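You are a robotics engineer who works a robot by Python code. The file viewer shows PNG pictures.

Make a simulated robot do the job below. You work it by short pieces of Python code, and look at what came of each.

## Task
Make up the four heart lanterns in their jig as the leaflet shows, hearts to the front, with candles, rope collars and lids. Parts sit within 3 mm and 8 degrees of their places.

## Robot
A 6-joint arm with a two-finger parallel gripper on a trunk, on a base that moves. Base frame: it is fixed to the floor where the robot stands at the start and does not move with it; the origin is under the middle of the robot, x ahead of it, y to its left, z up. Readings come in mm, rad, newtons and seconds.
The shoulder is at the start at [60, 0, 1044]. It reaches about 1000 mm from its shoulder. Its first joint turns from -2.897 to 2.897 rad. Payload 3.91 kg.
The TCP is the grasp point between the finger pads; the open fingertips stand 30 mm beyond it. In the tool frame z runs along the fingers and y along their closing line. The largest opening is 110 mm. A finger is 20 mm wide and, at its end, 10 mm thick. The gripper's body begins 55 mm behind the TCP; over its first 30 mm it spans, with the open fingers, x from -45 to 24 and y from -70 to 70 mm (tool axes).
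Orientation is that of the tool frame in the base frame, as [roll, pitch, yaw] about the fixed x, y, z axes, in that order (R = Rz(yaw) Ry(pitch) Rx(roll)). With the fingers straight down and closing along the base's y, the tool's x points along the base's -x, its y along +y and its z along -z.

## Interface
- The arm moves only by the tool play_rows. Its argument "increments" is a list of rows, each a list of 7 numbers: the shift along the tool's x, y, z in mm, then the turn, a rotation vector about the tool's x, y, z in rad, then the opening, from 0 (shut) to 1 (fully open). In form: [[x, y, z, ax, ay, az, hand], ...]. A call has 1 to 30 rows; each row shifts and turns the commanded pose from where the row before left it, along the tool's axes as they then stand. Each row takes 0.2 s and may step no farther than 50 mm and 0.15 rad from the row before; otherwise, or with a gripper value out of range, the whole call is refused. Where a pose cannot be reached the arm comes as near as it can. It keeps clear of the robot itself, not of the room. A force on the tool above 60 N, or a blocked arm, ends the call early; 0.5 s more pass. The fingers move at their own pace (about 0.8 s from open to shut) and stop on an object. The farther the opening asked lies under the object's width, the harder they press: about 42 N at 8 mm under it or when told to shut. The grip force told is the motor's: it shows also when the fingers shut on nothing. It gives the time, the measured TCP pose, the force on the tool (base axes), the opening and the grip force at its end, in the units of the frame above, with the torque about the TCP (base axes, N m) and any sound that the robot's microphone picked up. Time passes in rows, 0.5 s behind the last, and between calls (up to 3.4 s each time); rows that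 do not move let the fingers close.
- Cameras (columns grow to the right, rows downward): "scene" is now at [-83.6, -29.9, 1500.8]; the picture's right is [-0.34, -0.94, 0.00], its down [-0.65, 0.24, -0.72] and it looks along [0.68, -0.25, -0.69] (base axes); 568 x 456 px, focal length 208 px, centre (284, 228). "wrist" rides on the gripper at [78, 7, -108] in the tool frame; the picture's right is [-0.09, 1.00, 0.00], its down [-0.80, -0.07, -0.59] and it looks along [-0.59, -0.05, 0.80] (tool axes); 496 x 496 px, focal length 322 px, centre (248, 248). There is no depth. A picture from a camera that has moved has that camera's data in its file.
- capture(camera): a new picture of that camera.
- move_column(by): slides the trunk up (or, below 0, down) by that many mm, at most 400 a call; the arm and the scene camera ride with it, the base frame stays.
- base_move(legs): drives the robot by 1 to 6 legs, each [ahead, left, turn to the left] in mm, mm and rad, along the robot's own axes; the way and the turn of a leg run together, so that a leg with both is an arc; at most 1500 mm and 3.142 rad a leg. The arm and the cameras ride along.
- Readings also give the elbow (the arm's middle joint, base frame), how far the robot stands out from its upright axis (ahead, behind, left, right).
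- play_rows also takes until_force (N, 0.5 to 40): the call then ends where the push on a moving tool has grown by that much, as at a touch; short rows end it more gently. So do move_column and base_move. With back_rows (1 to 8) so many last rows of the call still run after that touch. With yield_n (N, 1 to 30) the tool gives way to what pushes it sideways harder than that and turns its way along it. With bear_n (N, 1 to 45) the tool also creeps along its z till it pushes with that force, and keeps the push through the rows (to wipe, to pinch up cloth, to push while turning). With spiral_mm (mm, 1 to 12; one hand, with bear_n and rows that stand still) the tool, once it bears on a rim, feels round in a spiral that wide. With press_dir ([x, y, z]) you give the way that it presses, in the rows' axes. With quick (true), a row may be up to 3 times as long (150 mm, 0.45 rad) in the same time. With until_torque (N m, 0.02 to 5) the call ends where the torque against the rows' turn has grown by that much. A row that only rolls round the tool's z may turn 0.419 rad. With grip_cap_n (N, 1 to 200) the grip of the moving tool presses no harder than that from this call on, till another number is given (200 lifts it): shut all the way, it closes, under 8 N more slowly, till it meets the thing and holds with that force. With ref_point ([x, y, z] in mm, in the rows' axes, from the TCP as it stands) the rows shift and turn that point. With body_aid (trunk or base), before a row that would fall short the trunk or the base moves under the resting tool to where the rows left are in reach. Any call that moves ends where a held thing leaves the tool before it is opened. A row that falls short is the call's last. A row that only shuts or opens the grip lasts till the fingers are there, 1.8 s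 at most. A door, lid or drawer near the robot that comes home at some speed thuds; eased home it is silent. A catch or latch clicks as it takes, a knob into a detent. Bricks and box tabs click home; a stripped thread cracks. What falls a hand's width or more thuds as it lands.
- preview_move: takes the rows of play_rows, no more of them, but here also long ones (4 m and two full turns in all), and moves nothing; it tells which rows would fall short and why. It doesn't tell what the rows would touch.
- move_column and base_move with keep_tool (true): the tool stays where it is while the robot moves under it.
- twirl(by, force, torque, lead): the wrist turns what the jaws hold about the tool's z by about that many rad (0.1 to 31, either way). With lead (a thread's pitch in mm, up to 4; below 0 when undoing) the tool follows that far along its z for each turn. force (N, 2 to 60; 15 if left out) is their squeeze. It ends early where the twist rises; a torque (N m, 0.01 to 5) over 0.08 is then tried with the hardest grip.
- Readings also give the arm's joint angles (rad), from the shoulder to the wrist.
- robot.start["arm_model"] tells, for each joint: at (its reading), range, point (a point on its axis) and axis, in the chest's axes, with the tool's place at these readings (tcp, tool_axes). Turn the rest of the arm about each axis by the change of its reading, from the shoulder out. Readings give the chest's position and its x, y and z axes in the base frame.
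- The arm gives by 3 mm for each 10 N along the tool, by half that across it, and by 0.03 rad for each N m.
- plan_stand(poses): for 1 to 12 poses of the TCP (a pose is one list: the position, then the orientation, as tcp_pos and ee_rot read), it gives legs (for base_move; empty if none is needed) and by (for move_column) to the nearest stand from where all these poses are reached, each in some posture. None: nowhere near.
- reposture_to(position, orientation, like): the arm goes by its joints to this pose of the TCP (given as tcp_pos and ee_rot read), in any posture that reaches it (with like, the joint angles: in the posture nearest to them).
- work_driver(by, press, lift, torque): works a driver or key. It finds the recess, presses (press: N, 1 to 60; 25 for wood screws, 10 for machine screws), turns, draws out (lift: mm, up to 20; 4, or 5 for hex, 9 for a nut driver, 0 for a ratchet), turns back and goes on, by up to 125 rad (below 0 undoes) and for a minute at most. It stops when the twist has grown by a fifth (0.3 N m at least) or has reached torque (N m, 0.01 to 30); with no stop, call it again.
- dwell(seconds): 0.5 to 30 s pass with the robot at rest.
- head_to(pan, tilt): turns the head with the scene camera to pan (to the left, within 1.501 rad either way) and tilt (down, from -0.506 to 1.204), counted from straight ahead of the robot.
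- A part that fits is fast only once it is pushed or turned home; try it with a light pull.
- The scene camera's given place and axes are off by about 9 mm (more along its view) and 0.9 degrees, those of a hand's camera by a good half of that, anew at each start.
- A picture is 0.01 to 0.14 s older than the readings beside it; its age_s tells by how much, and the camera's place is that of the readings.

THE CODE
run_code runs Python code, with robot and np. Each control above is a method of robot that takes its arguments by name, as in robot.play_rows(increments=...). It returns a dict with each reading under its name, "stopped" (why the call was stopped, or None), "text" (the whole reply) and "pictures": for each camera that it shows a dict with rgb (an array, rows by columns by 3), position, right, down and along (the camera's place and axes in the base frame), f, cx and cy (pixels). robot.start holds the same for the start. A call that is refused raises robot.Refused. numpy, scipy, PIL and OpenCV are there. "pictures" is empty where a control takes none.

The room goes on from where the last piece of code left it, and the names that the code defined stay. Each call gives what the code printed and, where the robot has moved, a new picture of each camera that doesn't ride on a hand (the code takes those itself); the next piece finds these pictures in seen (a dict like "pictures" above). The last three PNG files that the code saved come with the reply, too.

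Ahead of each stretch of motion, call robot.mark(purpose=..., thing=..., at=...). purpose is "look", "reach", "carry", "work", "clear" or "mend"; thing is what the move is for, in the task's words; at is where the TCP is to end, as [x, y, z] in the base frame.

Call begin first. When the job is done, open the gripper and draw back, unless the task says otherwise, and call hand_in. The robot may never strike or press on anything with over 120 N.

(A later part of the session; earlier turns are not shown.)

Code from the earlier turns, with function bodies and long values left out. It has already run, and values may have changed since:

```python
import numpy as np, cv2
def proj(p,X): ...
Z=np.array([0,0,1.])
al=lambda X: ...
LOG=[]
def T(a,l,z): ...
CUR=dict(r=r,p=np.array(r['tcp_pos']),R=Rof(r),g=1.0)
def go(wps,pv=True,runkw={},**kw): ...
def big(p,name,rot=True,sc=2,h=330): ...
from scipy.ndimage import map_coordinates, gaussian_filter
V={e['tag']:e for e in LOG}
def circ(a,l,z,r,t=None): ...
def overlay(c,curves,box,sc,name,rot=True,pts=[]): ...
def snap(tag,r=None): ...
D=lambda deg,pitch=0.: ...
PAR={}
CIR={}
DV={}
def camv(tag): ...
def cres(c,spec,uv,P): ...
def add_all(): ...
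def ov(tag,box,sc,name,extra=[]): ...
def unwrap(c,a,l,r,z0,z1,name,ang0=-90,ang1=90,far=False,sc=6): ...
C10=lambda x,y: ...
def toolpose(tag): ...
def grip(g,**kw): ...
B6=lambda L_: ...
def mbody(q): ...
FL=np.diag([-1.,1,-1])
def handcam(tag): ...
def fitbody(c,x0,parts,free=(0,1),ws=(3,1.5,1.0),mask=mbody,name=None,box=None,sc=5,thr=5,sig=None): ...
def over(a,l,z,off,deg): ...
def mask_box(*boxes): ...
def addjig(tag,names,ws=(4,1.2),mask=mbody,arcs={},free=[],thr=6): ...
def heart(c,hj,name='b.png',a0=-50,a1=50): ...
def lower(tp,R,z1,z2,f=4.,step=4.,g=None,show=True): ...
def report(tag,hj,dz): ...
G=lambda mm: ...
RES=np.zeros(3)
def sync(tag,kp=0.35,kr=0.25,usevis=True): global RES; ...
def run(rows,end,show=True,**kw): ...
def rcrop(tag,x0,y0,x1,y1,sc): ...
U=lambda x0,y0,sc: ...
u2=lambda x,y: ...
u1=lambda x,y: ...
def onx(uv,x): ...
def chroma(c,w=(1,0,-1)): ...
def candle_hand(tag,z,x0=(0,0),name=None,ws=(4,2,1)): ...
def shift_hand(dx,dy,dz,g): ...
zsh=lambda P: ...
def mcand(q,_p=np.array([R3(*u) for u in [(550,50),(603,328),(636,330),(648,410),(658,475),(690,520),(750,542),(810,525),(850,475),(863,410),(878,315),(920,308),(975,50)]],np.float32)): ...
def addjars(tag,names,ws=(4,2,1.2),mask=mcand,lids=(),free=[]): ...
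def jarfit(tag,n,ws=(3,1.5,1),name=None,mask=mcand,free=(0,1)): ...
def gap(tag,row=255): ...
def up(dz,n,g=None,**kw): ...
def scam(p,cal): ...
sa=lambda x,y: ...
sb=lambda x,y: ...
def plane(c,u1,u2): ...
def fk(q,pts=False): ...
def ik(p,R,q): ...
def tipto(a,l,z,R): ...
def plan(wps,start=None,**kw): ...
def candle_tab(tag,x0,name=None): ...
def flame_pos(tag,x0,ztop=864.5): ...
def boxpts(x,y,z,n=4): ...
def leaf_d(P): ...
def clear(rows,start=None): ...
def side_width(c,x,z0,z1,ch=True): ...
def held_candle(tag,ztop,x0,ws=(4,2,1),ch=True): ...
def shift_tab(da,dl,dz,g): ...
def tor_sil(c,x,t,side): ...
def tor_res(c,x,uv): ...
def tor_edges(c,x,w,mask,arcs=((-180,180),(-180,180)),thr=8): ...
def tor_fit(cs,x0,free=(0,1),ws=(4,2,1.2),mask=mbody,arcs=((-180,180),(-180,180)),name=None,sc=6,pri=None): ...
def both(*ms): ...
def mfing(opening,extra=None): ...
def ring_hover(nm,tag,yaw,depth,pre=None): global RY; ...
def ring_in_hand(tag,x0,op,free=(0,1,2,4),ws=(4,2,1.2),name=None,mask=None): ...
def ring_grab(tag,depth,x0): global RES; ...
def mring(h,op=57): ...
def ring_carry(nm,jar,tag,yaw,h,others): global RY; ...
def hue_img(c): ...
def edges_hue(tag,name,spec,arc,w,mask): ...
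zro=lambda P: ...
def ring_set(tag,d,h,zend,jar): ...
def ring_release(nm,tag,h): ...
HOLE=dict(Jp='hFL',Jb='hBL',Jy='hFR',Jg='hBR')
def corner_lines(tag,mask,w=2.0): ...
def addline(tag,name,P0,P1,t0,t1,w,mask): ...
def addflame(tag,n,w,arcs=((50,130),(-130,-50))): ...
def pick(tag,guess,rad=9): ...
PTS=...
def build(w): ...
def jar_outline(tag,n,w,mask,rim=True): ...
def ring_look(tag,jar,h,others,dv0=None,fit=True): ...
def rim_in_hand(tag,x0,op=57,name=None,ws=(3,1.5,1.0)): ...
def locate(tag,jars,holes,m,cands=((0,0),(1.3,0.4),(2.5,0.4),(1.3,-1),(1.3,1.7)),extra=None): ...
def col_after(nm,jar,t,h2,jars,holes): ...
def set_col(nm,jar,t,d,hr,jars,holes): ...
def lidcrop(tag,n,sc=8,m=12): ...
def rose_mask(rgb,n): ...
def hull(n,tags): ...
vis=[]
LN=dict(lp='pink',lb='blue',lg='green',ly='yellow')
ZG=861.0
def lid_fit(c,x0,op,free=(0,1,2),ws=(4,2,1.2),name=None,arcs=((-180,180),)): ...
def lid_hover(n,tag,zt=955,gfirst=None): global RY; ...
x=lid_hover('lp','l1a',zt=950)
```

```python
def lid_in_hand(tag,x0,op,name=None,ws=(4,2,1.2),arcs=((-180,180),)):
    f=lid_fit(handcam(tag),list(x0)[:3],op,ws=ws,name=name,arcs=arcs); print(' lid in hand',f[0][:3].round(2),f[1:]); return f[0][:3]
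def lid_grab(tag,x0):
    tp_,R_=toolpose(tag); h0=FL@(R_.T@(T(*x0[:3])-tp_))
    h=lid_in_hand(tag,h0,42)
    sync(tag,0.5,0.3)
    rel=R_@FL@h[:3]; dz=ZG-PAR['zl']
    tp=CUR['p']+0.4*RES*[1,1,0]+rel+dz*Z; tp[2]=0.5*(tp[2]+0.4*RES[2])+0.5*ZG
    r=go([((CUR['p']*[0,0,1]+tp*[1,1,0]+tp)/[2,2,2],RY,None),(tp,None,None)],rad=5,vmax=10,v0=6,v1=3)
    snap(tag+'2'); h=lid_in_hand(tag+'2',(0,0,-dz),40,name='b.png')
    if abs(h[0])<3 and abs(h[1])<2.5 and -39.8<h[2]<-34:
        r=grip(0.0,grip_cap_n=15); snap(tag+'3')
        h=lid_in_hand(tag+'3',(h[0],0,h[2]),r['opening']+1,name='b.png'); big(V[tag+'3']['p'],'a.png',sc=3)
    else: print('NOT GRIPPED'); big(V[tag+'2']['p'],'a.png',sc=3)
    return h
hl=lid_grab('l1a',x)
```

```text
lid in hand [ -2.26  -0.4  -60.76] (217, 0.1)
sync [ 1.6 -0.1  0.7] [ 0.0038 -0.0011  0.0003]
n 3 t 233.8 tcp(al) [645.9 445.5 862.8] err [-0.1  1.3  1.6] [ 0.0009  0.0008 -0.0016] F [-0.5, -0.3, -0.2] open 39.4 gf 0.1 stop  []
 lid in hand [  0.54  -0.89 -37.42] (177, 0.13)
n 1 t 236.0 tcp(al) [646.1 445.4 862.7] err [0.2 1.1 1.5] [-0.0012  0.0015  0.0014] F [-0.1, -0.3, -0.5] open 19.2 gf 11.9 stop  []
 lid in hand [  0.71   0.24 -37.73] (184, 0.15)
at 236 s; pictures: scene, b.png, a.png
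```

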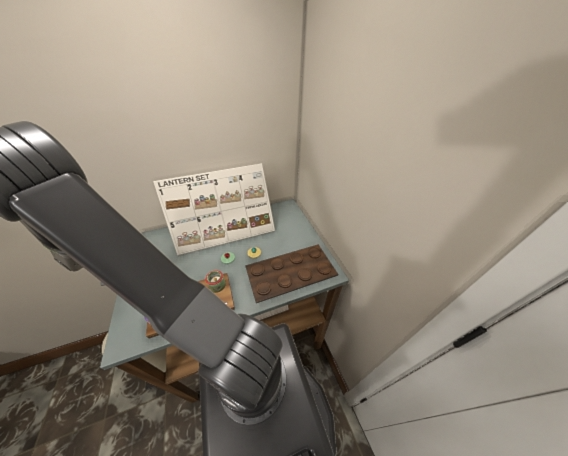

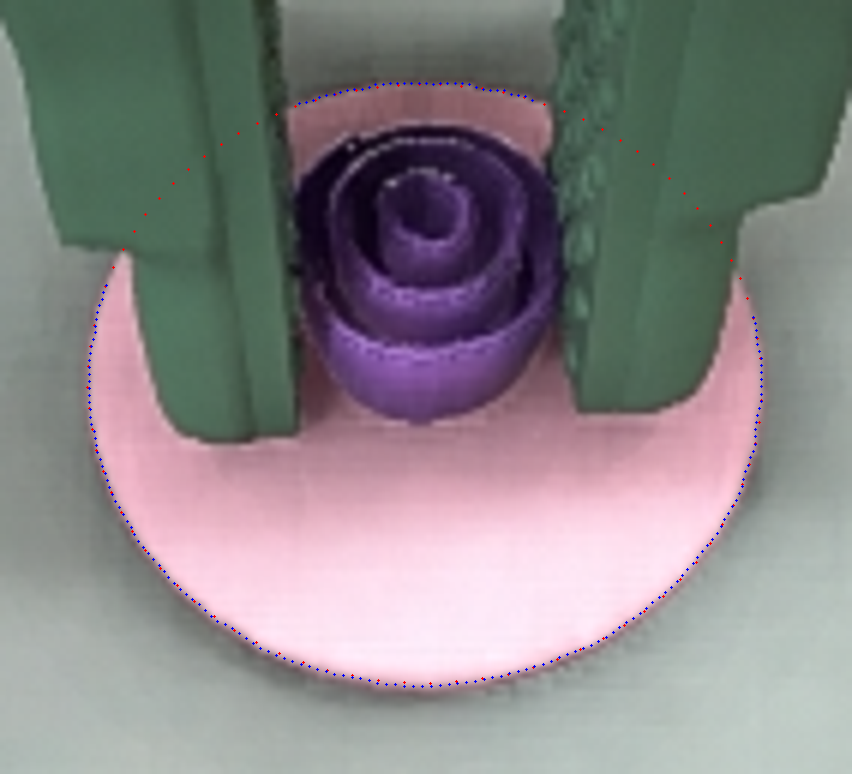

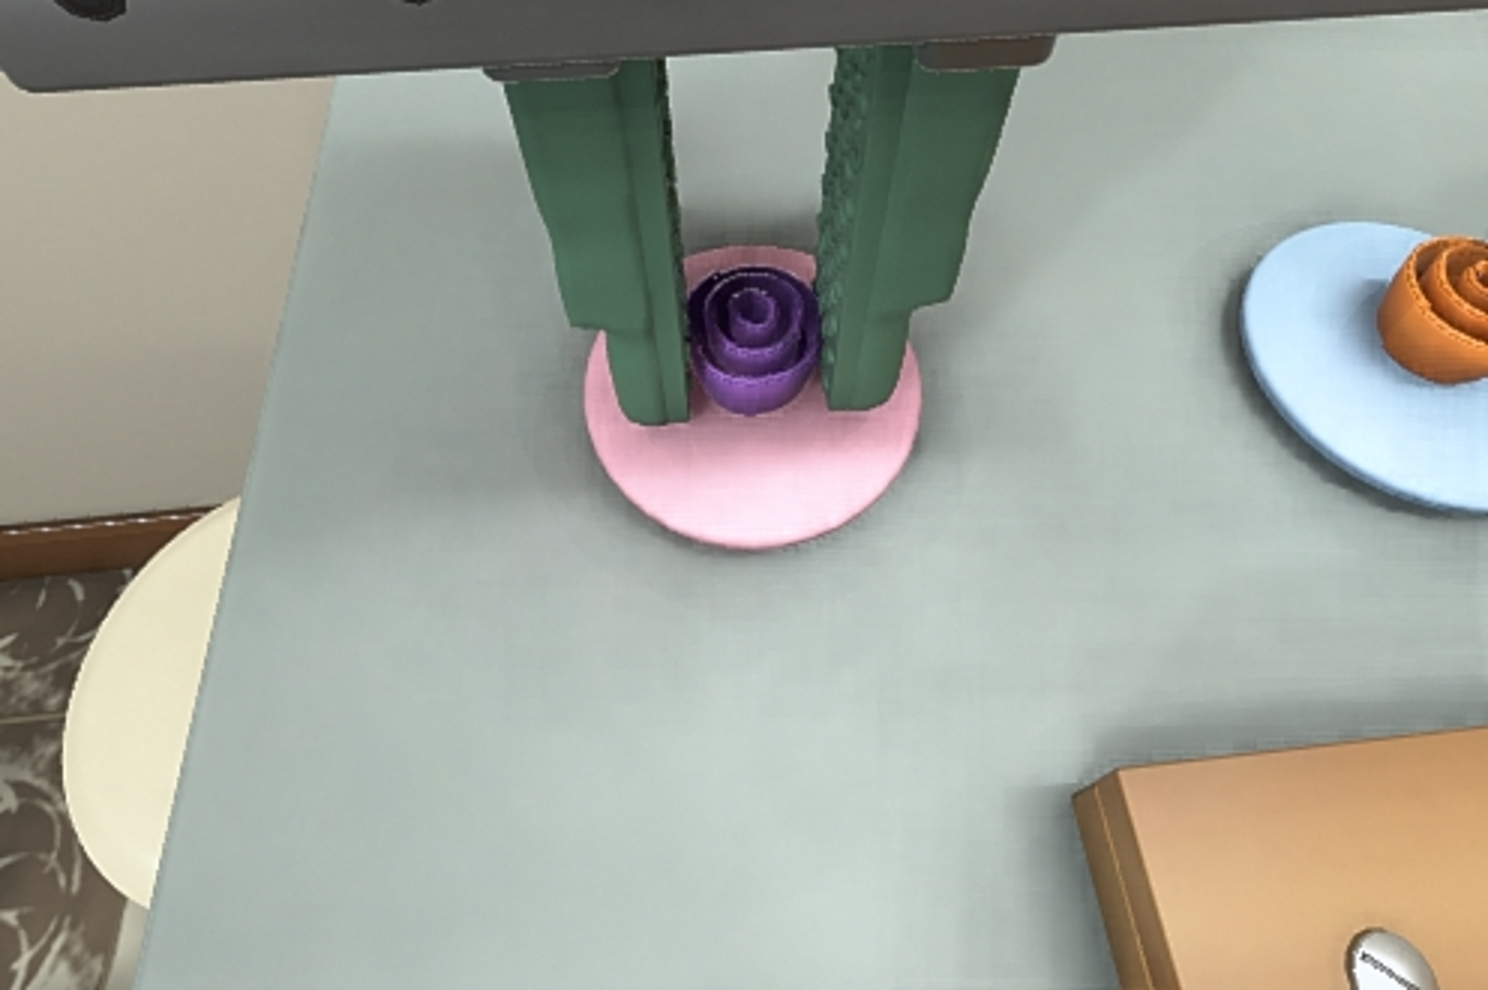

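```python
def mlid(tag,h,op=21):
    ch=handcam(tag); mf=mfing(op)
    poly=cv2.convexHull(proj(ch,np.concatenate([circ(h[0],h[1],h[2],27.5),circ(h[0],h[1],h[2]-2.5,27.5)])).astype(np.float32))
    return lambda q: mf(q) or cv2.pointPolygonTest(poly,(float(q[0]),float(q[1])),True)>-2.0
def lid_carry(n,jar,tag,h,zt=965,via=[]):
    sync(LOG[-1]['tag'],0.25,0.15)
    tp=T(PAR[jar+'_a'],PAR[jar+'_l'],920)-RY@FL@h[:3]
    robot.mark(purpose='carry',thing=LN[n]+' lid',at=list(map(float,tp-27*Z)))
    wps=[(CUR['p']*[1,1,0]+zt*Z,None,0)]+via+[(tp*[1,1,0]+max(zt+5,tp[2]+14)*Z,RY,0),(tp,None,0)]
    rows,end=plan(wps,rad=30,v1=4); b=clear(rows); t=robot.preview_move(increments=rows)['text']; assert t=='every row is in reach',t; assert b['leaflet'][0]>20
    r=run(rows,end); p=snap(tag); big(p,'a.png',sc=3)
    return lid_in_hand(tag,h,21,name='b.png',ws=(3,1.5,1.2))
hl=lid_carry('lp','Jp','l1b',hl,zt=960)
print([k for k in PAR]); print(sorted({p[1][0] for p in PTS}))
```

```text
sync [0.3 1.1 1.8] [-0.0021  0.0024  0.0015]
{'right': (492, 'arm', [487.0, 366.0, 967.0]), 'back': (266, 'arm', [646.0, 444.0, 905.0]), 'leaflet': (117, 'body', [646.0, 444.0, 877.0])} q [-0.94  0.42  0.    1.96 -0.    0.76  0.94]
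n 9 t 239.0 tcp(al) [483.2 366.1 958.4] err [-2.1  0.6  0.7] [-0.0012  0.0015  0.0014] F [0.6, 0.0, -0.8] open 19.2 gf 12.9 stop  []
 lid in hand [  0.6    0.19 -37.58] (182, 0.19)
['zj', 'zt', 'scBL_a', 'scBL_l', 'scBL_z', 'jBL_a', 'jBL_l', 'jBR_a', 'jBR_l', 'lfc_a', 'lfc_l', 'lfc_z', 'lfi_a', 'lfi_l', 'lfi_z', 'rosep_a', 'rosep_l', 'rosep_z', 'roseb_a', 'roseb_l', 'roseb_z', 'hP_a', 'hP_l', 'hP_z', 'hY_a', 'hY_l', 'hY_z', 'hBL_a', 'hBL_l', 'hBR_a', 'hBR_l', 'hFR_a', 'hFR_l', 'hFL_a', 'hFL_l', 'rh', 'zl', 'rl', 'lp_a', 'lp_l', 'zr', 'rn', 'jg_a', 'jg_l', 'rj', 'lb_a', 'lb_l', 'lg_a', 'lg_l', 'zs', 'Jg_a', 'Jg_l', 'Jy_a', 'Jy_l', 'Jb_a', 'Jb_l', 'Jp_a', 'Jp_l', 'zr2', 'ri', 'ly_a', 'ly_l', 'Cp_a', 'Cp_l', 'Cy_a', 'Cy_l', 'Cg_a', 'Cg_l', 'Cb_a', 'Cb_l', 'zf', 'rf']
['hP_a', 'hY_a', 'jBL_a', 'jBR_a', 'lfc_a', 'lfi_a', 'roseb_a', 'rosep_a', 'scBL_a']
at 239 s; pictures: scene, a.png, b.png
```

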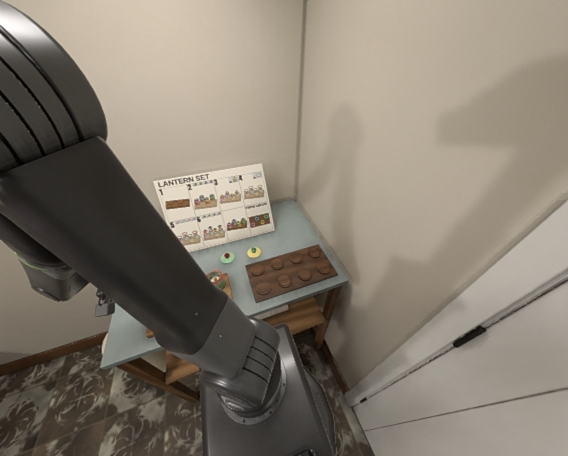

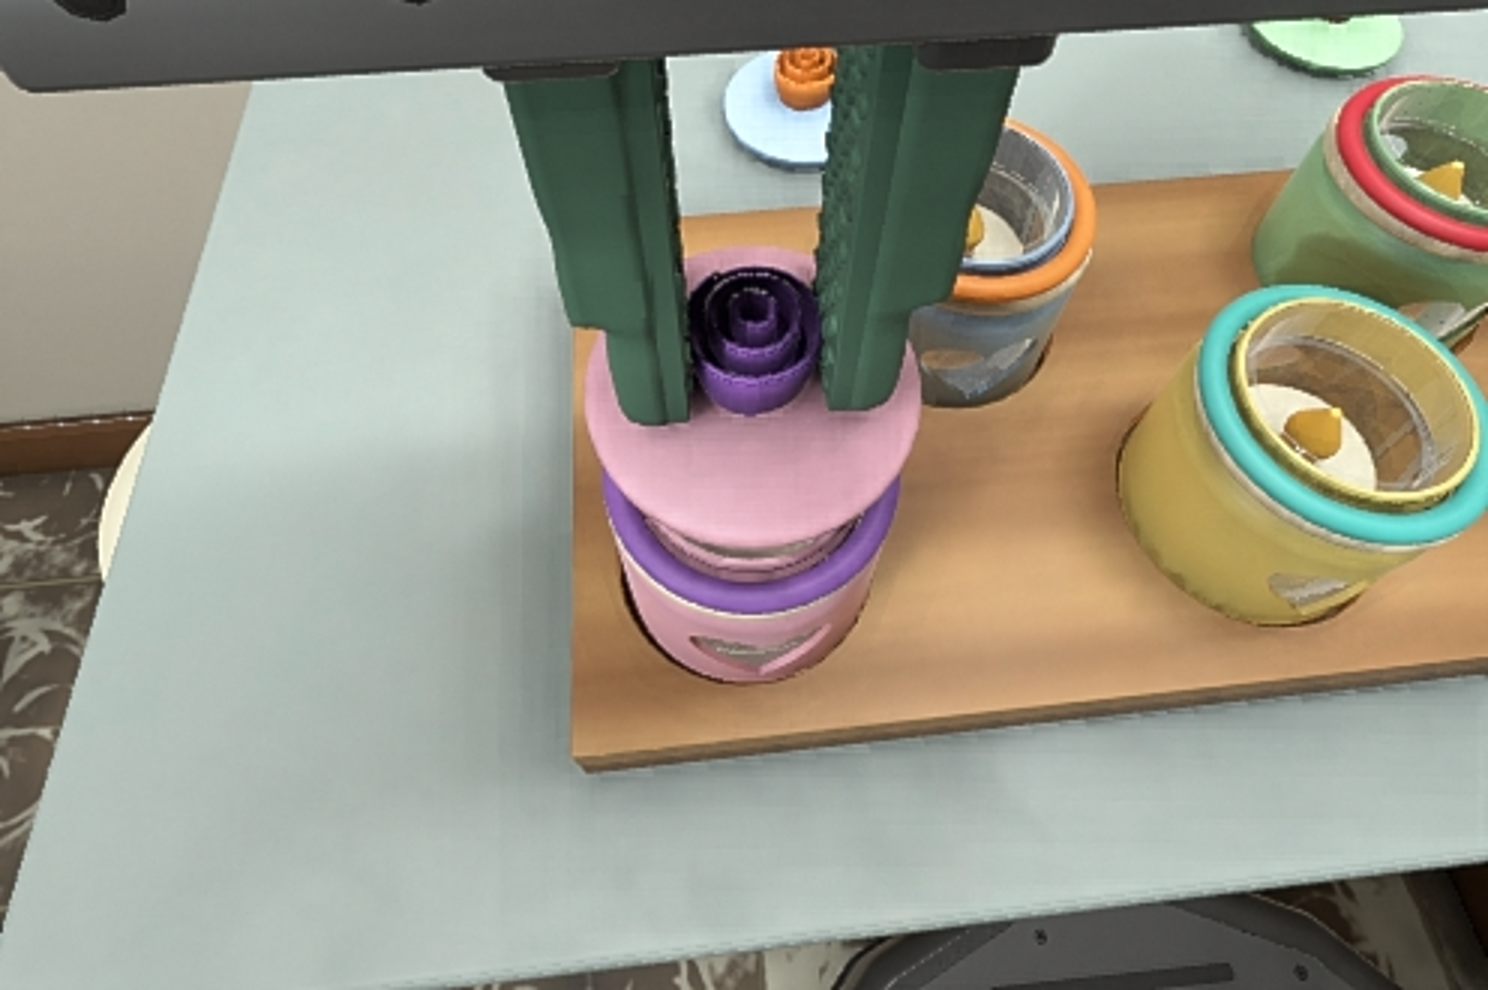

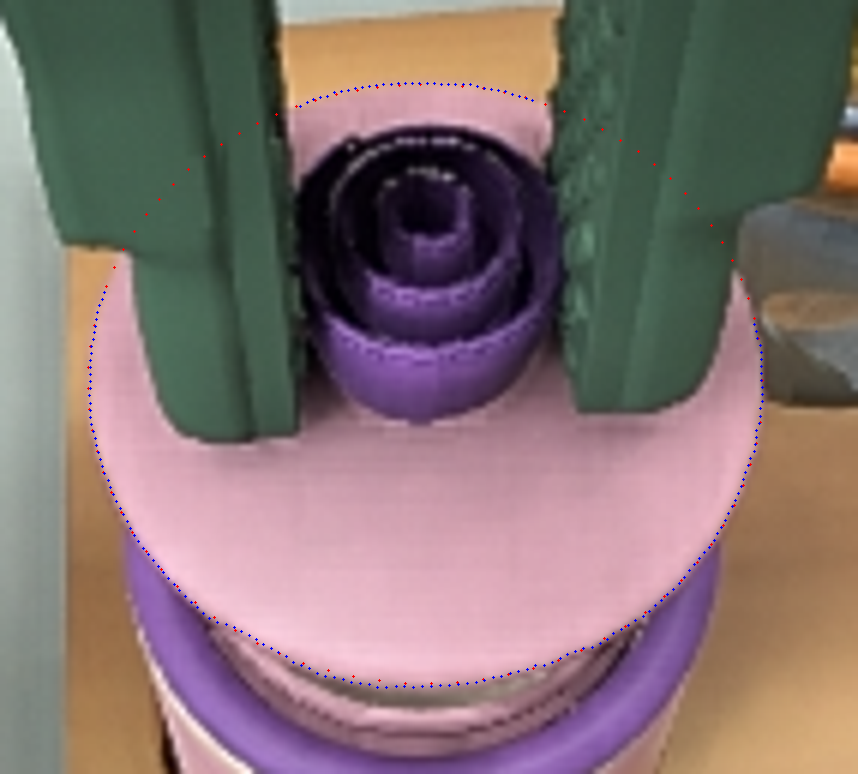

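```python
GRID=[(0,0),(1.5,0),(0,1.5),(-1.5,0),(0,-1.5),(1.5,1.5),(-1.5,1.5),(1.5,-1.5),(-1.5,-1.5),(3,0)]
def lid_look(tag,jar,h,jars,holes,extra=None):
    m=mlid(tag,h)
    locate(tag,jars,holes,m,cands=GRID,extra=extra)
    tp_,R_=toolpose(tag); X=al(tp_+R_@FL@h[:3]); J=np.array([PAR[jar+'_a'],PAR[jar+'_l']])
    c=camv(tag); print({n:(len(uv),round(float(np.median(abs(cres(c,s_,uv,PAR)))),2)) for (t,n),(s_,uv) in CIR.items() if t==tag})
    print(' lid',X,'jar',J.round(1),'tilt',al(R_[:,2]*1000)[:2],'tool',al(tp_),'read',al(V[tag]['tcp']),'cmd',al(CUR['p'])); ov(tag,(0,100,496,496),3,'a.png')
    d=J-X[:2]; print(' shift',d.round(2)); return d
d=lid_look('l1b','Jp',hl,['Jp','Jb','Jy','Jg'],['Jp','Jy','Jb'])
```

```text
[(158, [0.6, 1.5, -0.7]), (159, [0.6, 1.5, -0.7]), (147, [0.5, 1.6, -0.7]), (62, [-1.7, -0.0, 1.1]), (93, [-1.2, 1.0, 4.5]), (158, [0.6, 1.5, -0.7]), (139, [0.4, 1.6, -0.7]), (62, [1.0, -1.1, 1.3]), (50, [-2.2, -0.1, 2.0]), (74, [2.1, 1.2, 3.2])]
DV [ 5.7410e-01  1.5302e+00 -7.3500e-01  4.0000e-04  4.0000e-04 -7.0000e-04]
{'Jpin': (12, 0.11), 'Jbin': (16, 0.21), 'Jyin': (39, 0.18), 'Jgin': (21, 0.09), 'holeJp': (40, 0.3), 'holeJy': (46, 0.51), 'holeJb': (22, 0.12)}
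 lid [484.8 365.6 919.1] jar [486.  365.8] tilt [ 0.1 -5.2] tool [484.2 365.6 956.6] read [483.2 366.1 958.4] cmd [485.3 365.5 957.7]
 shift [1.22 0.16]
at 239 s; pictures: a.png
```

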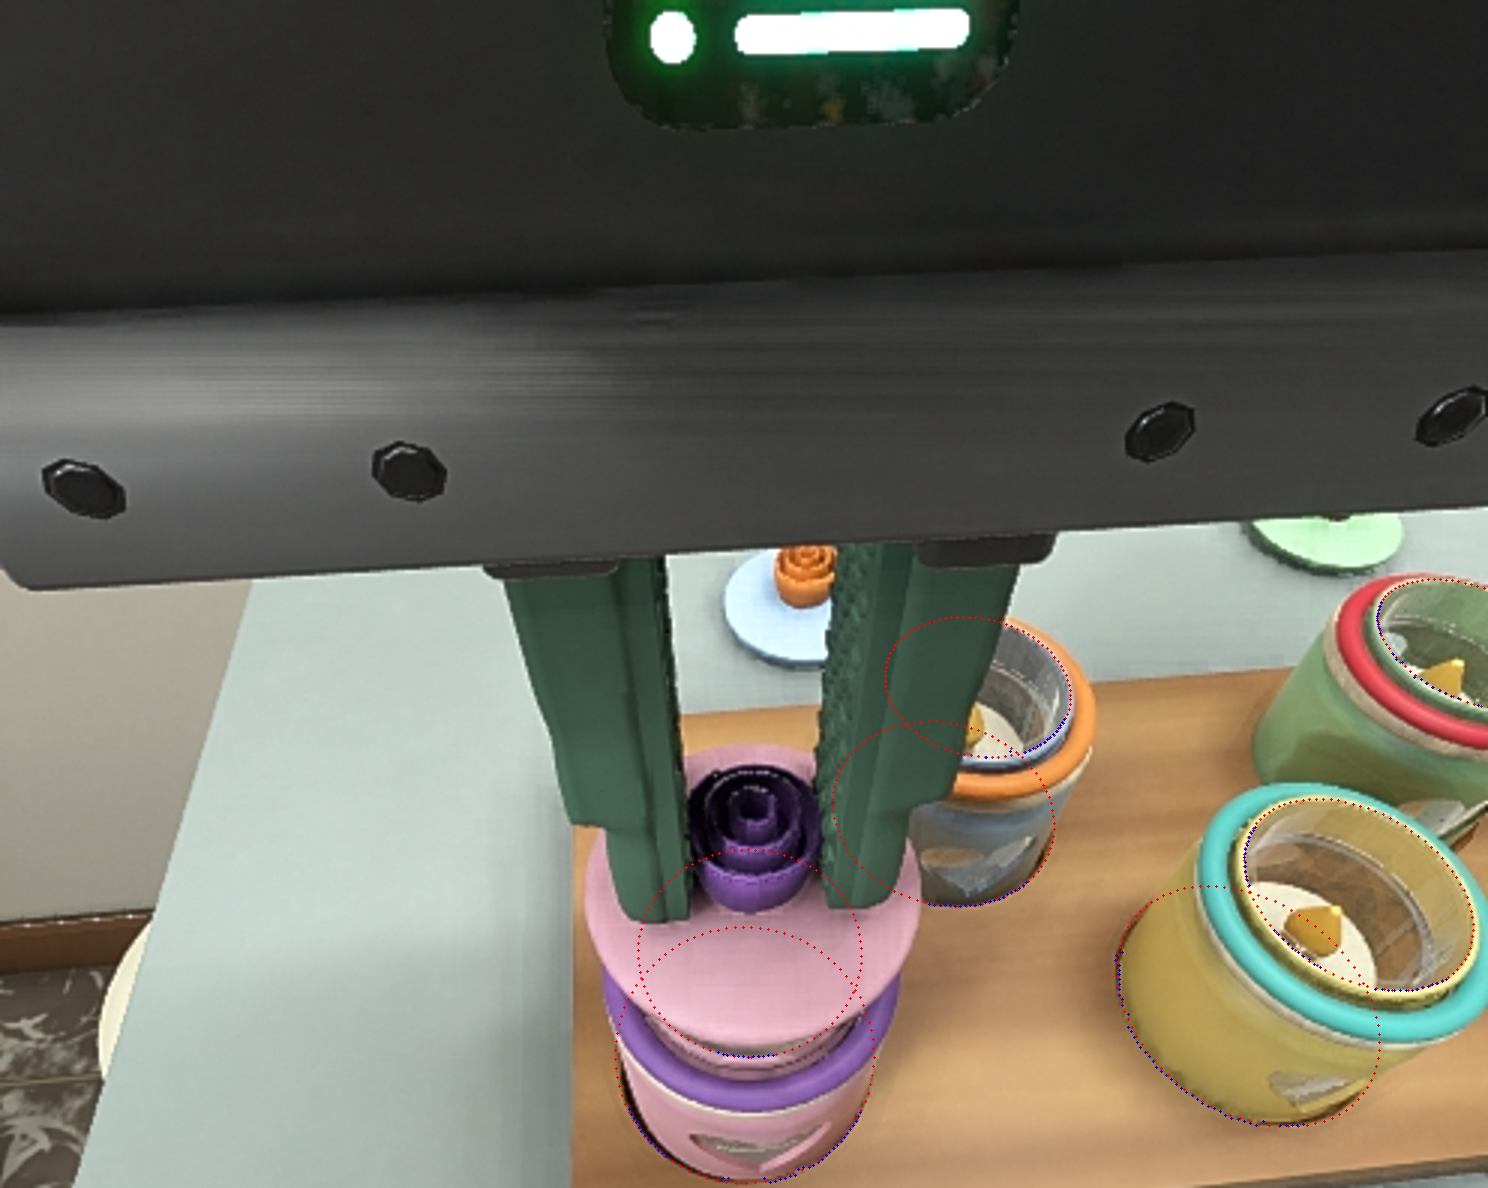

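```python
def lid_where(tag,jar,h,jars,holes,extra=None,cands=None):
    h2=lid_in_hand(tag,h,21,name='b.png',ws=(2,1.2))
    locate(tag,jars,holes,mlid(tag,h2),cands=cands or GRID,extra=extra)
    tp_,R_=toolpose(tag); X=al(tp_+R_@FL@h2[:3]); J=np.array([PAR[jar+'_a'],PAR[jar+'_l']])
    print(' lid',X,'off',(X[:2]-J).round(1),'z by reading',round(V[tag]['tcp'][2]+h2[2],1)); big(V[tag]['p'],'a.png',sc=3); return h2,X
def lid_set(tag,d,h,f=3.0):
    sync(tag,0.4,0.3)
    tp=CUR['p']+T(d[0],d[1],0)+0.4*RES*[1,1,0]
    r=lower(tp,RY,904-h[2],885-h[2],f=f,step=3.0); snap(tag+'2'); return r
r=lid_set('l1b',d+[0.2,0],hl); print(r['text'])
h2,X=lid_where('l1b2','Jp',hl,['Jb','Jy','Jg'],['Jp','Jy','Jb'])
```

```text
sync [-1.1  0.1 -1.1] [-0.0049  0.0016  0.0013]
n 11 t 241.4 tcp(al) [484.9 365.6 932.9] err [-1.1 -0.1 10.3] [ 0.0015 -0.0037  0.0004] F [0.6, 0.6, -1.3] open 19.2 gf 12.2 stop stopped in row 9: the force on the tool changed by as much as was asked; the commanded pos ['heard: snap']
t: 241.4
tcp_pos: [577.4, 188.2, 932.9]
ee_rot: [3.139, 0.003, 2.811]
contact_force: [0.6, 0.6, -1.3]
ft_torque: [0.02, -0.01, 0.0]
opening: 19.2
gripper_force: 12.2
joint angles: [-0.942, 0.471, 0.0, 1.993, 0.002, 0.672, 0.941]
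elbow: [387.7, 134.1, 1448.5]
joints allow a turn about the tool's z of: [2.094, -3.84]
trunk travel left (down, up): [-459.0, 81.0]
robot x, y, heading: [205.3, 66.4, -0.336]
stands out: [362.0, 280.0, 334.0, 280.0]
chest position: [206.2, 65.9, 1044.9]
chest axes: [[0.9455, -0.3256, -0.0003], [0.3256, 0.9455, -0.001], [0.0006, 0.0008, 1.0]]
head pan, tilt: [-0.349, 0.766]
heard: snap
stopped in row 9: the force on the tool changed by as much as was asked; the commanded pose now lies on the row's line, as far along as the tool got
 lid in hand [  0.58   0.13 -37.59] (183, 0.09)
[(166, [1.5, 0.3, -1.2]), (169, [1.5, 0.3, -1.1]), (159, [1.5, 0.3, -1.2]), (57, [-0.2, -1.1, -0.2]), (87, [-1.2, 0.7, 2.6]), (163, [1.5, 0.3, -1.1]), (100, [0.2, 1.2, 0.2]), (88, [0.6, 0.5, 1.6]), (66, [-0.9, -0.8, 0.4]), (169, [1.5, 0.3, -1.1])]
DV [ 1.4792e+00  2.7880e-01 -1.1482e+00 -1.5000e-03  6.0000e-04  2.9000e-03]
 lid [486.  365.6 894. ] off [-0.  -0.2] z by reading 895.3
at 241 s; pictures: scene, b.png, a.png
```

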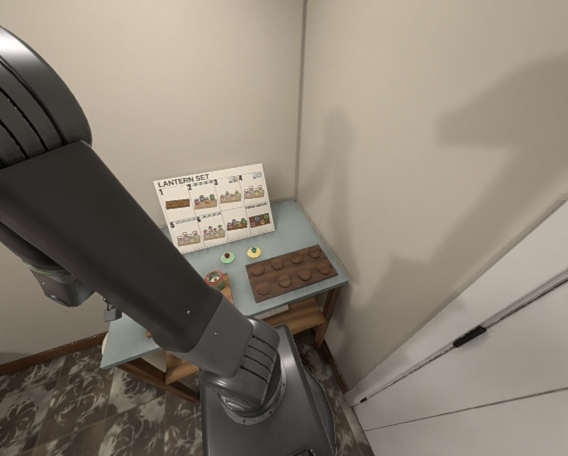

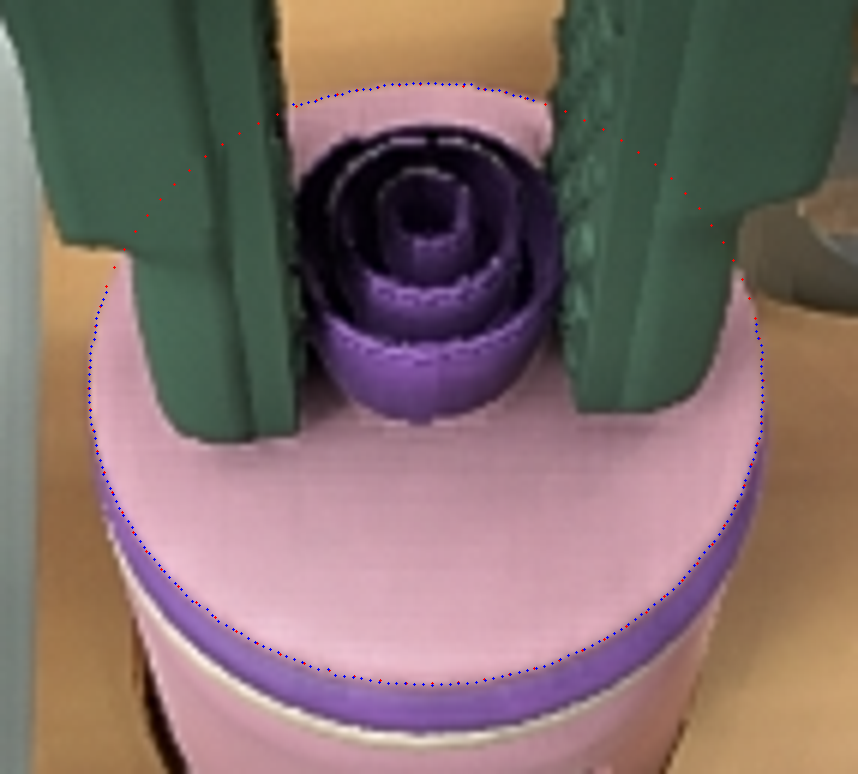

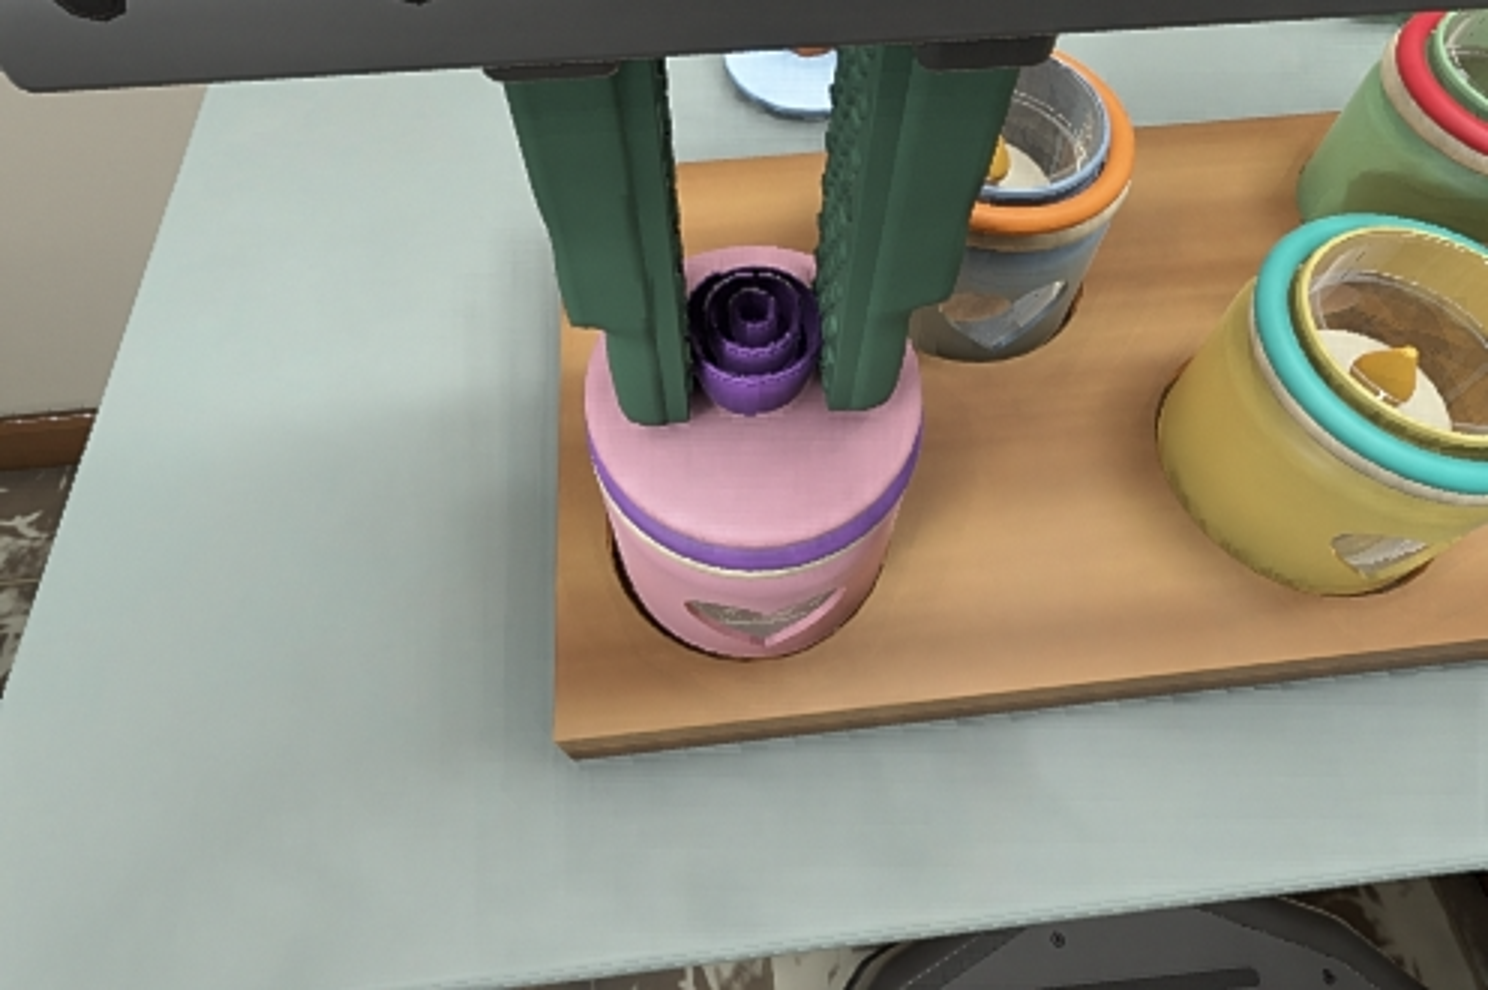

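```python
def zrows(dzs,g):
    return [[float(v) for v in CUR['R'].T@(Z*dz)]+[0,0,0,float(g)] for dz in dzs]
def lid_press(n,tag,f=8.0):
    robot.mark(purpose='work',thing=LN[n]+' lid',at=list(map(float,CUR['p'])))
    z0=CUR['r']['tcp_pos'][2]
    r=run(zrows([-1.2]*6,0),(CUR['p']-7.2*Z,CUR['R'],0),until_force=f); snap(tag); print([l for l in r['text'].split('\n') if 'force' in l or 'heard' in l]); return r
r=lid_press('lp','l1c')
h3,X3=lid_where('l1c','Jp',h2,['Jb','Jy','Jg'],['Jp','Jy','Jb'])
```

```text
n 6 t 242.7 tcp(al) [485.1 365.8 932.9] err [-1.   0.   7.2] [ 0.0008 -0.0056  0.0004] F [0.4, -0.5, 1.9] open 19.2 gf 12.2 stop stopped in row 4: the force on the tool changed by as much as was asked; the commanded pos []
['contact_force: [0.4, -0.5, 1.9]', 'gripper_force: 12.2', "stopped in row 4: the force on the tool changed by as much as was asked; the commanded pose now lies on the row's line, as far along as the tool got"]
 lid in hand [  0.56   0.07 -37.53] (184, 0.09)
[(132, [1.0, 0.7, -1.5]), (153, [1.2, 0.6, -1.7]), (150, [1.1, 0.6, -1.6]), (83, [-1.3, 0.9, 3.0]), (68, [-1.2, 0.5, 2.8]), (153, [1.2, 0.6, -1.7]), (142, [1.0, 0.7, -1.6]), (72, [-0.9, -0.1, 2.7]), (70, [-1.3, 0.3, 2.5]), (163, [1.4, 0.5, -1.9])]
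DV [ 1.2201e+00  6.0730e-01 -1.6708e+00  5.0000e-04  2.0000e-04  1.0000e-03]
 lid [486.  366.1 893.4] off [-0.   0.3] z by reading 895.4
at 243 s; pictures: scene, b.png, a.png
```

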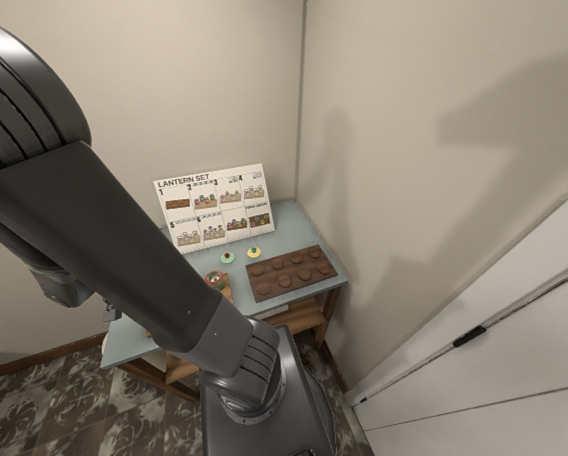

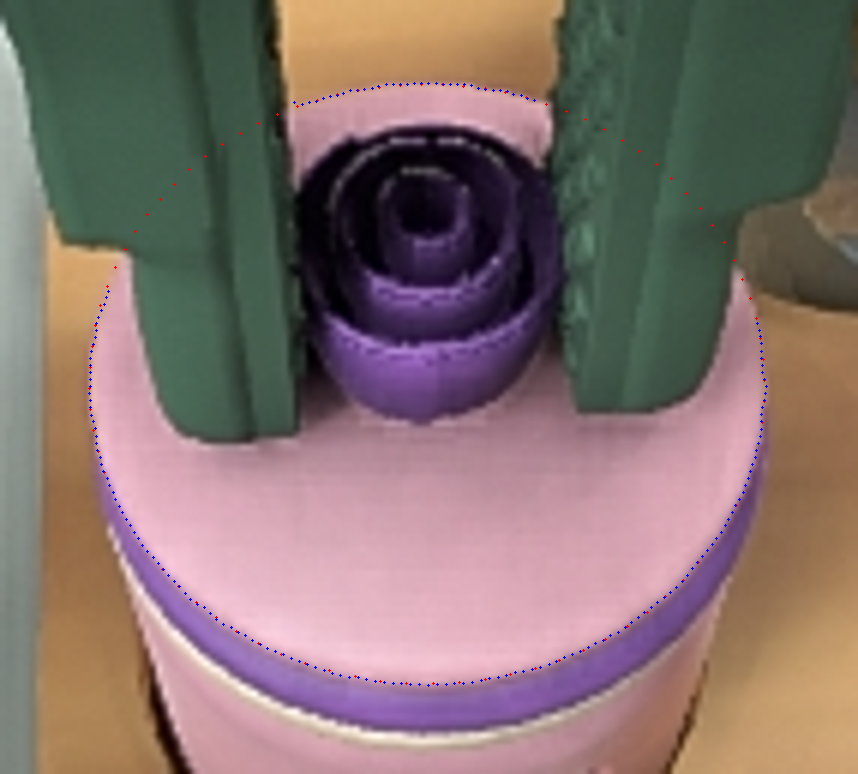

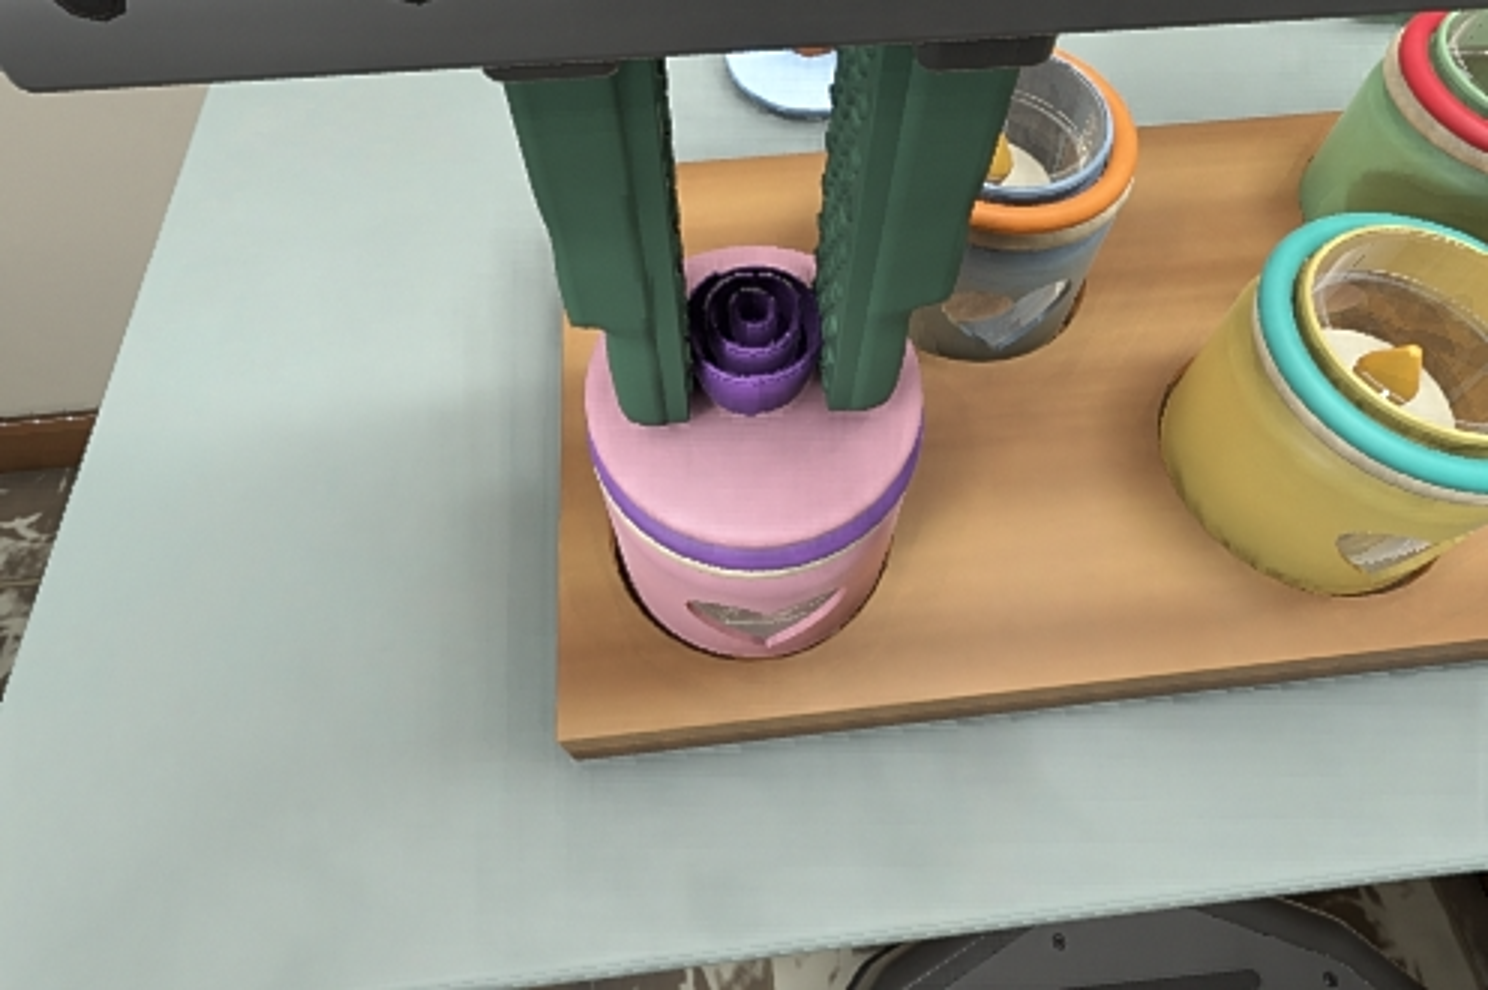

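```python
def lid_pull(tag,dz=2.2):
    r=run(zrows([dz/2,dz/2,0,0,0],0),(CUR['p']+dz*Z,CUR['R'],0)); snap(tag); print([l for l in r['text'].split('\n') if 'mean force' in l or 'heard' in l]); return r
r=lid_pull('l1d')
h4,X4=lid_where('l1d','Jp',h3,['Jb','Jy','Jg'],['Jp','Jy','Jb'])
```

```text
n 5 t 243.8 tcp(al) [485.  365.1 932.7] err [-1.  -0.6 -2.4] [ 0.0034 -0.0043  0.0004] F [0.3, 0.4, -2.1] open 19.2 gf 11.8 stop  []
['mean force: [-0.11, 0.07, -1.49]']
 lid in hand [  0.55   0.07 -37.54] (184, 0.09)
[(177, [0.3, 0.6, -1.2]), (177, [0.3, 0.6, -1.2]), (177, [0.3, 0.6, -1.2]), (160, [0.4, 0.6, -1.2]), (61, [-1.2, 0.1, 3.1]), (177, [0.3, 0.6, -1.2]), (146, [0.4, 0.5, -1.2]), (177, [0.3, 0.6, -1.2]), (56, [-1.7, -0.9, 0.3]), (66, [1.9, 0.1, -1.2])]
DV [ 3.4660e-01  5.7670e-01 -1.2004e+00 -2.4000e-03 -9.0000e-04  1.2000e-03]
 lid [486.1 365.7 894.9] off [ 0.1 -0.1] z by reading 895.2
at 244 s; pictures: scene, b.png, a.png
```

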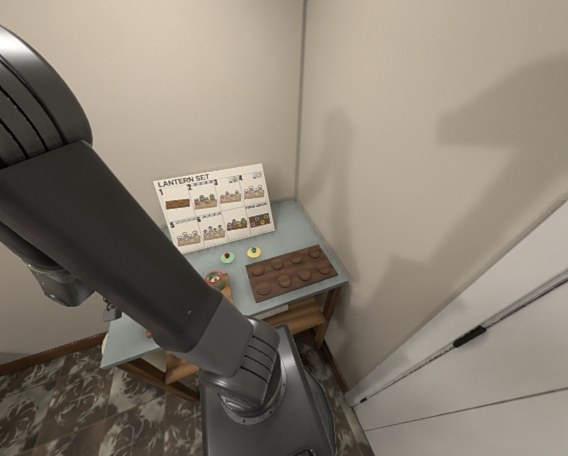

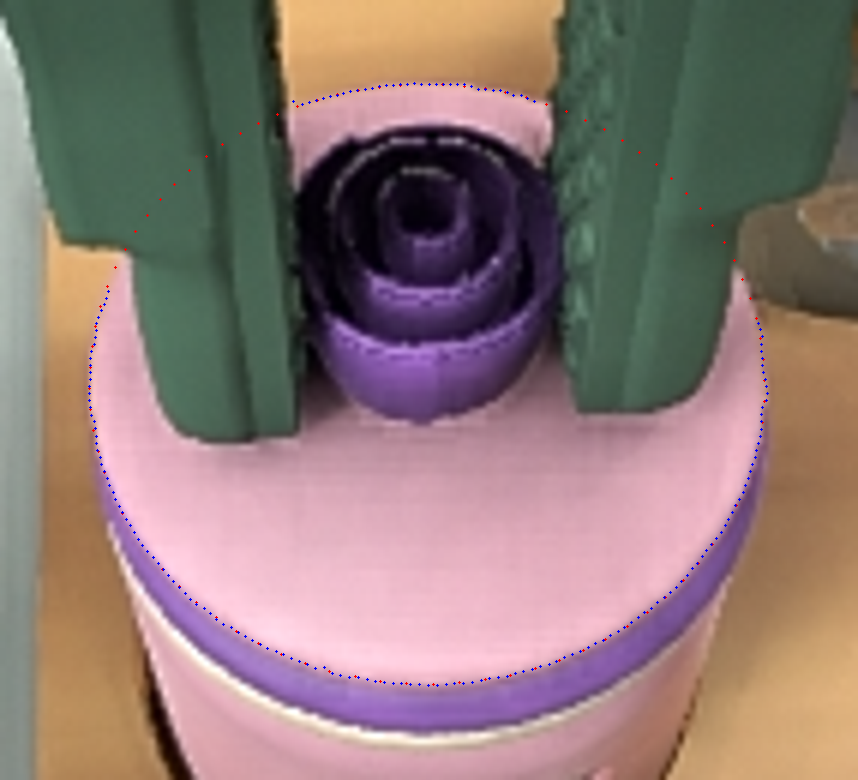

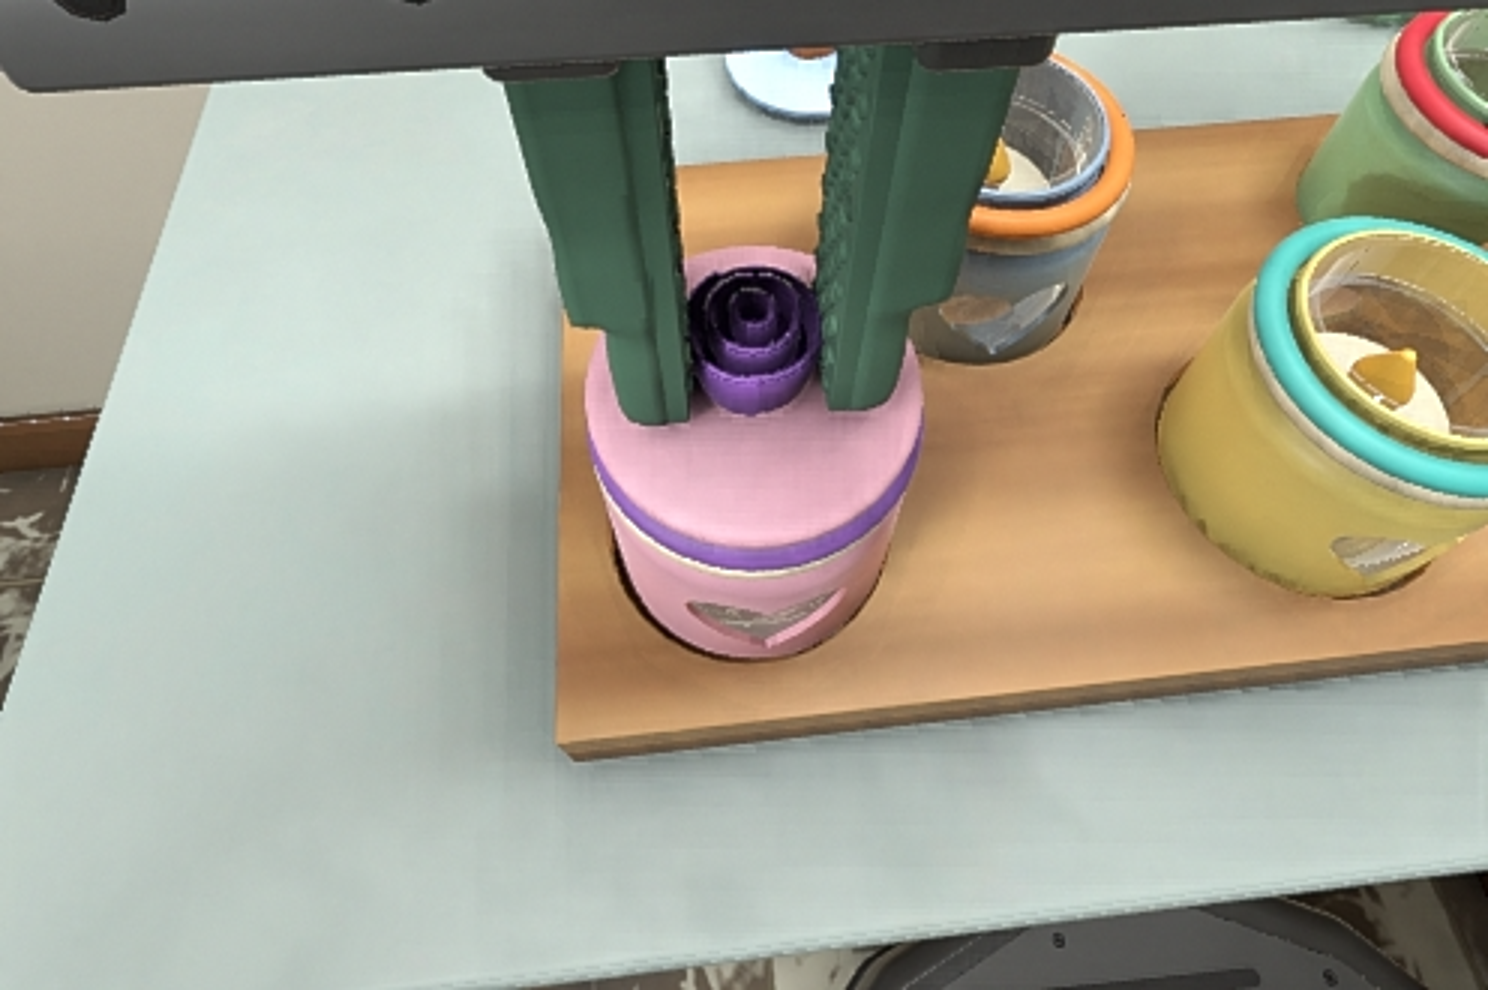

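```python
LIDP={}
def lid_release(n,jar,tag,h,jars,holes,dz=1.8,extra=None):
    robot.mark(purpose='clear',thing=LN[n]+' lid',at=list(map(float,CUR['p']+35*Z)))
    r=run(zrows([-dz,0],0)+[[0,0,0,0,0,0,G(40)]],(CUR['p']-dz*Z,CUR['R'],G(40))); snap(tag)
    h2=lid_in_hand(tag,h,40,name='b.png',ws=(3,2,1.2))
    locate(tag,jars,holes,mlid(tag,h2,40),cands=GRID,extra=extra)
    tp_,R_=toolpose(tag); X=al(tp_+R_@FL@h2[:3]); J=np.array([PAR[jar+'_a'],PAR[jar+'_l']]); H=np.array([PAR[HOLE[jar]+'_a'],PAR[HOLE[jar]+'_l']])
    print(' lid',X,'off jar',(X[:2]-J).round(1),'off hole',(X[:2]-H).round(1)); big(V[tag]['p'],'c.png',sc=3); LIDP[jar]=X
    sync(tag,0.6,0.2); return X
X=lid_release('lp','Jp','l1e',h4,['Jb','Jy','Jg'],['Jp','Jy','Jb'])
if abs(X[2]-894)<1.6: x=lid_hover('lb','l2a',zt=972)
```

```text
n 3 t 244.7 tcp(al) [484.2 365.6 931.5] err [-1.8 -0.2 -1.8] [ 0.0015 -0.0037  0.0004] F [1.6, -0.5, -0.9] open 39.5 gf 0.1 stop  []
 lid in hand [  0.52   0.4  -37.17] (177, 0.12)
[(104, [-0.1, 0.4, -0.6]), (128, [0.2, 0.2, -0.8]), (125, [0.2, -0.0, -0.9]), (101, [-0.3, 0.7, -0.2]), (128, [0.3, 0.1, -0.8]), (68, [0.1, 2.5, 0.2]), (107, [-0.4, 0.7, -0.0]), (128, [0.3, 0.2, -0.8]), (58, [-1.9, -1.0, 3.5]), (76, [1.4, -0.9, -1.7])]
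DV [ 2.510e-01  1.999e-01 -8.425e-01 -2.100e-03  1.400e-03 -4.000e-04]
 lid [485.9 366.1 893.5] off jar [-0.1  0.3] off hole [ 0.  -0.5]
sync [-0.6 -0.  -2.6] [-0.0003 -0.0005  0.0009]
{'right': (491, 'arm', [496.0, 364.0, 968.0]), 'back': (268, 'arm', [644.0, 333.0, 915.0]), 'leaflet': (99, 'fing', [644.0, 333.0, 885.0])} q [-0.6   0.75  0.    1.68 -0.    0.72  0.6 ]
n 9 t 247.3 tcp(al) [644.3 334.4 885.5] err [0.4 1.2 0.5] [ 0.0021 -0.0018  0.0004] F [0.1, -0.2, 0.3] open 39.5 gf 0.1 stop  []
lid [643.8 333.  824.3] (206, 0.14) z free [643.7 333.  824.8] tool [645.  333.4 885.5]
at 247 s; pictures: scene, c.png, b.png, a.png
```

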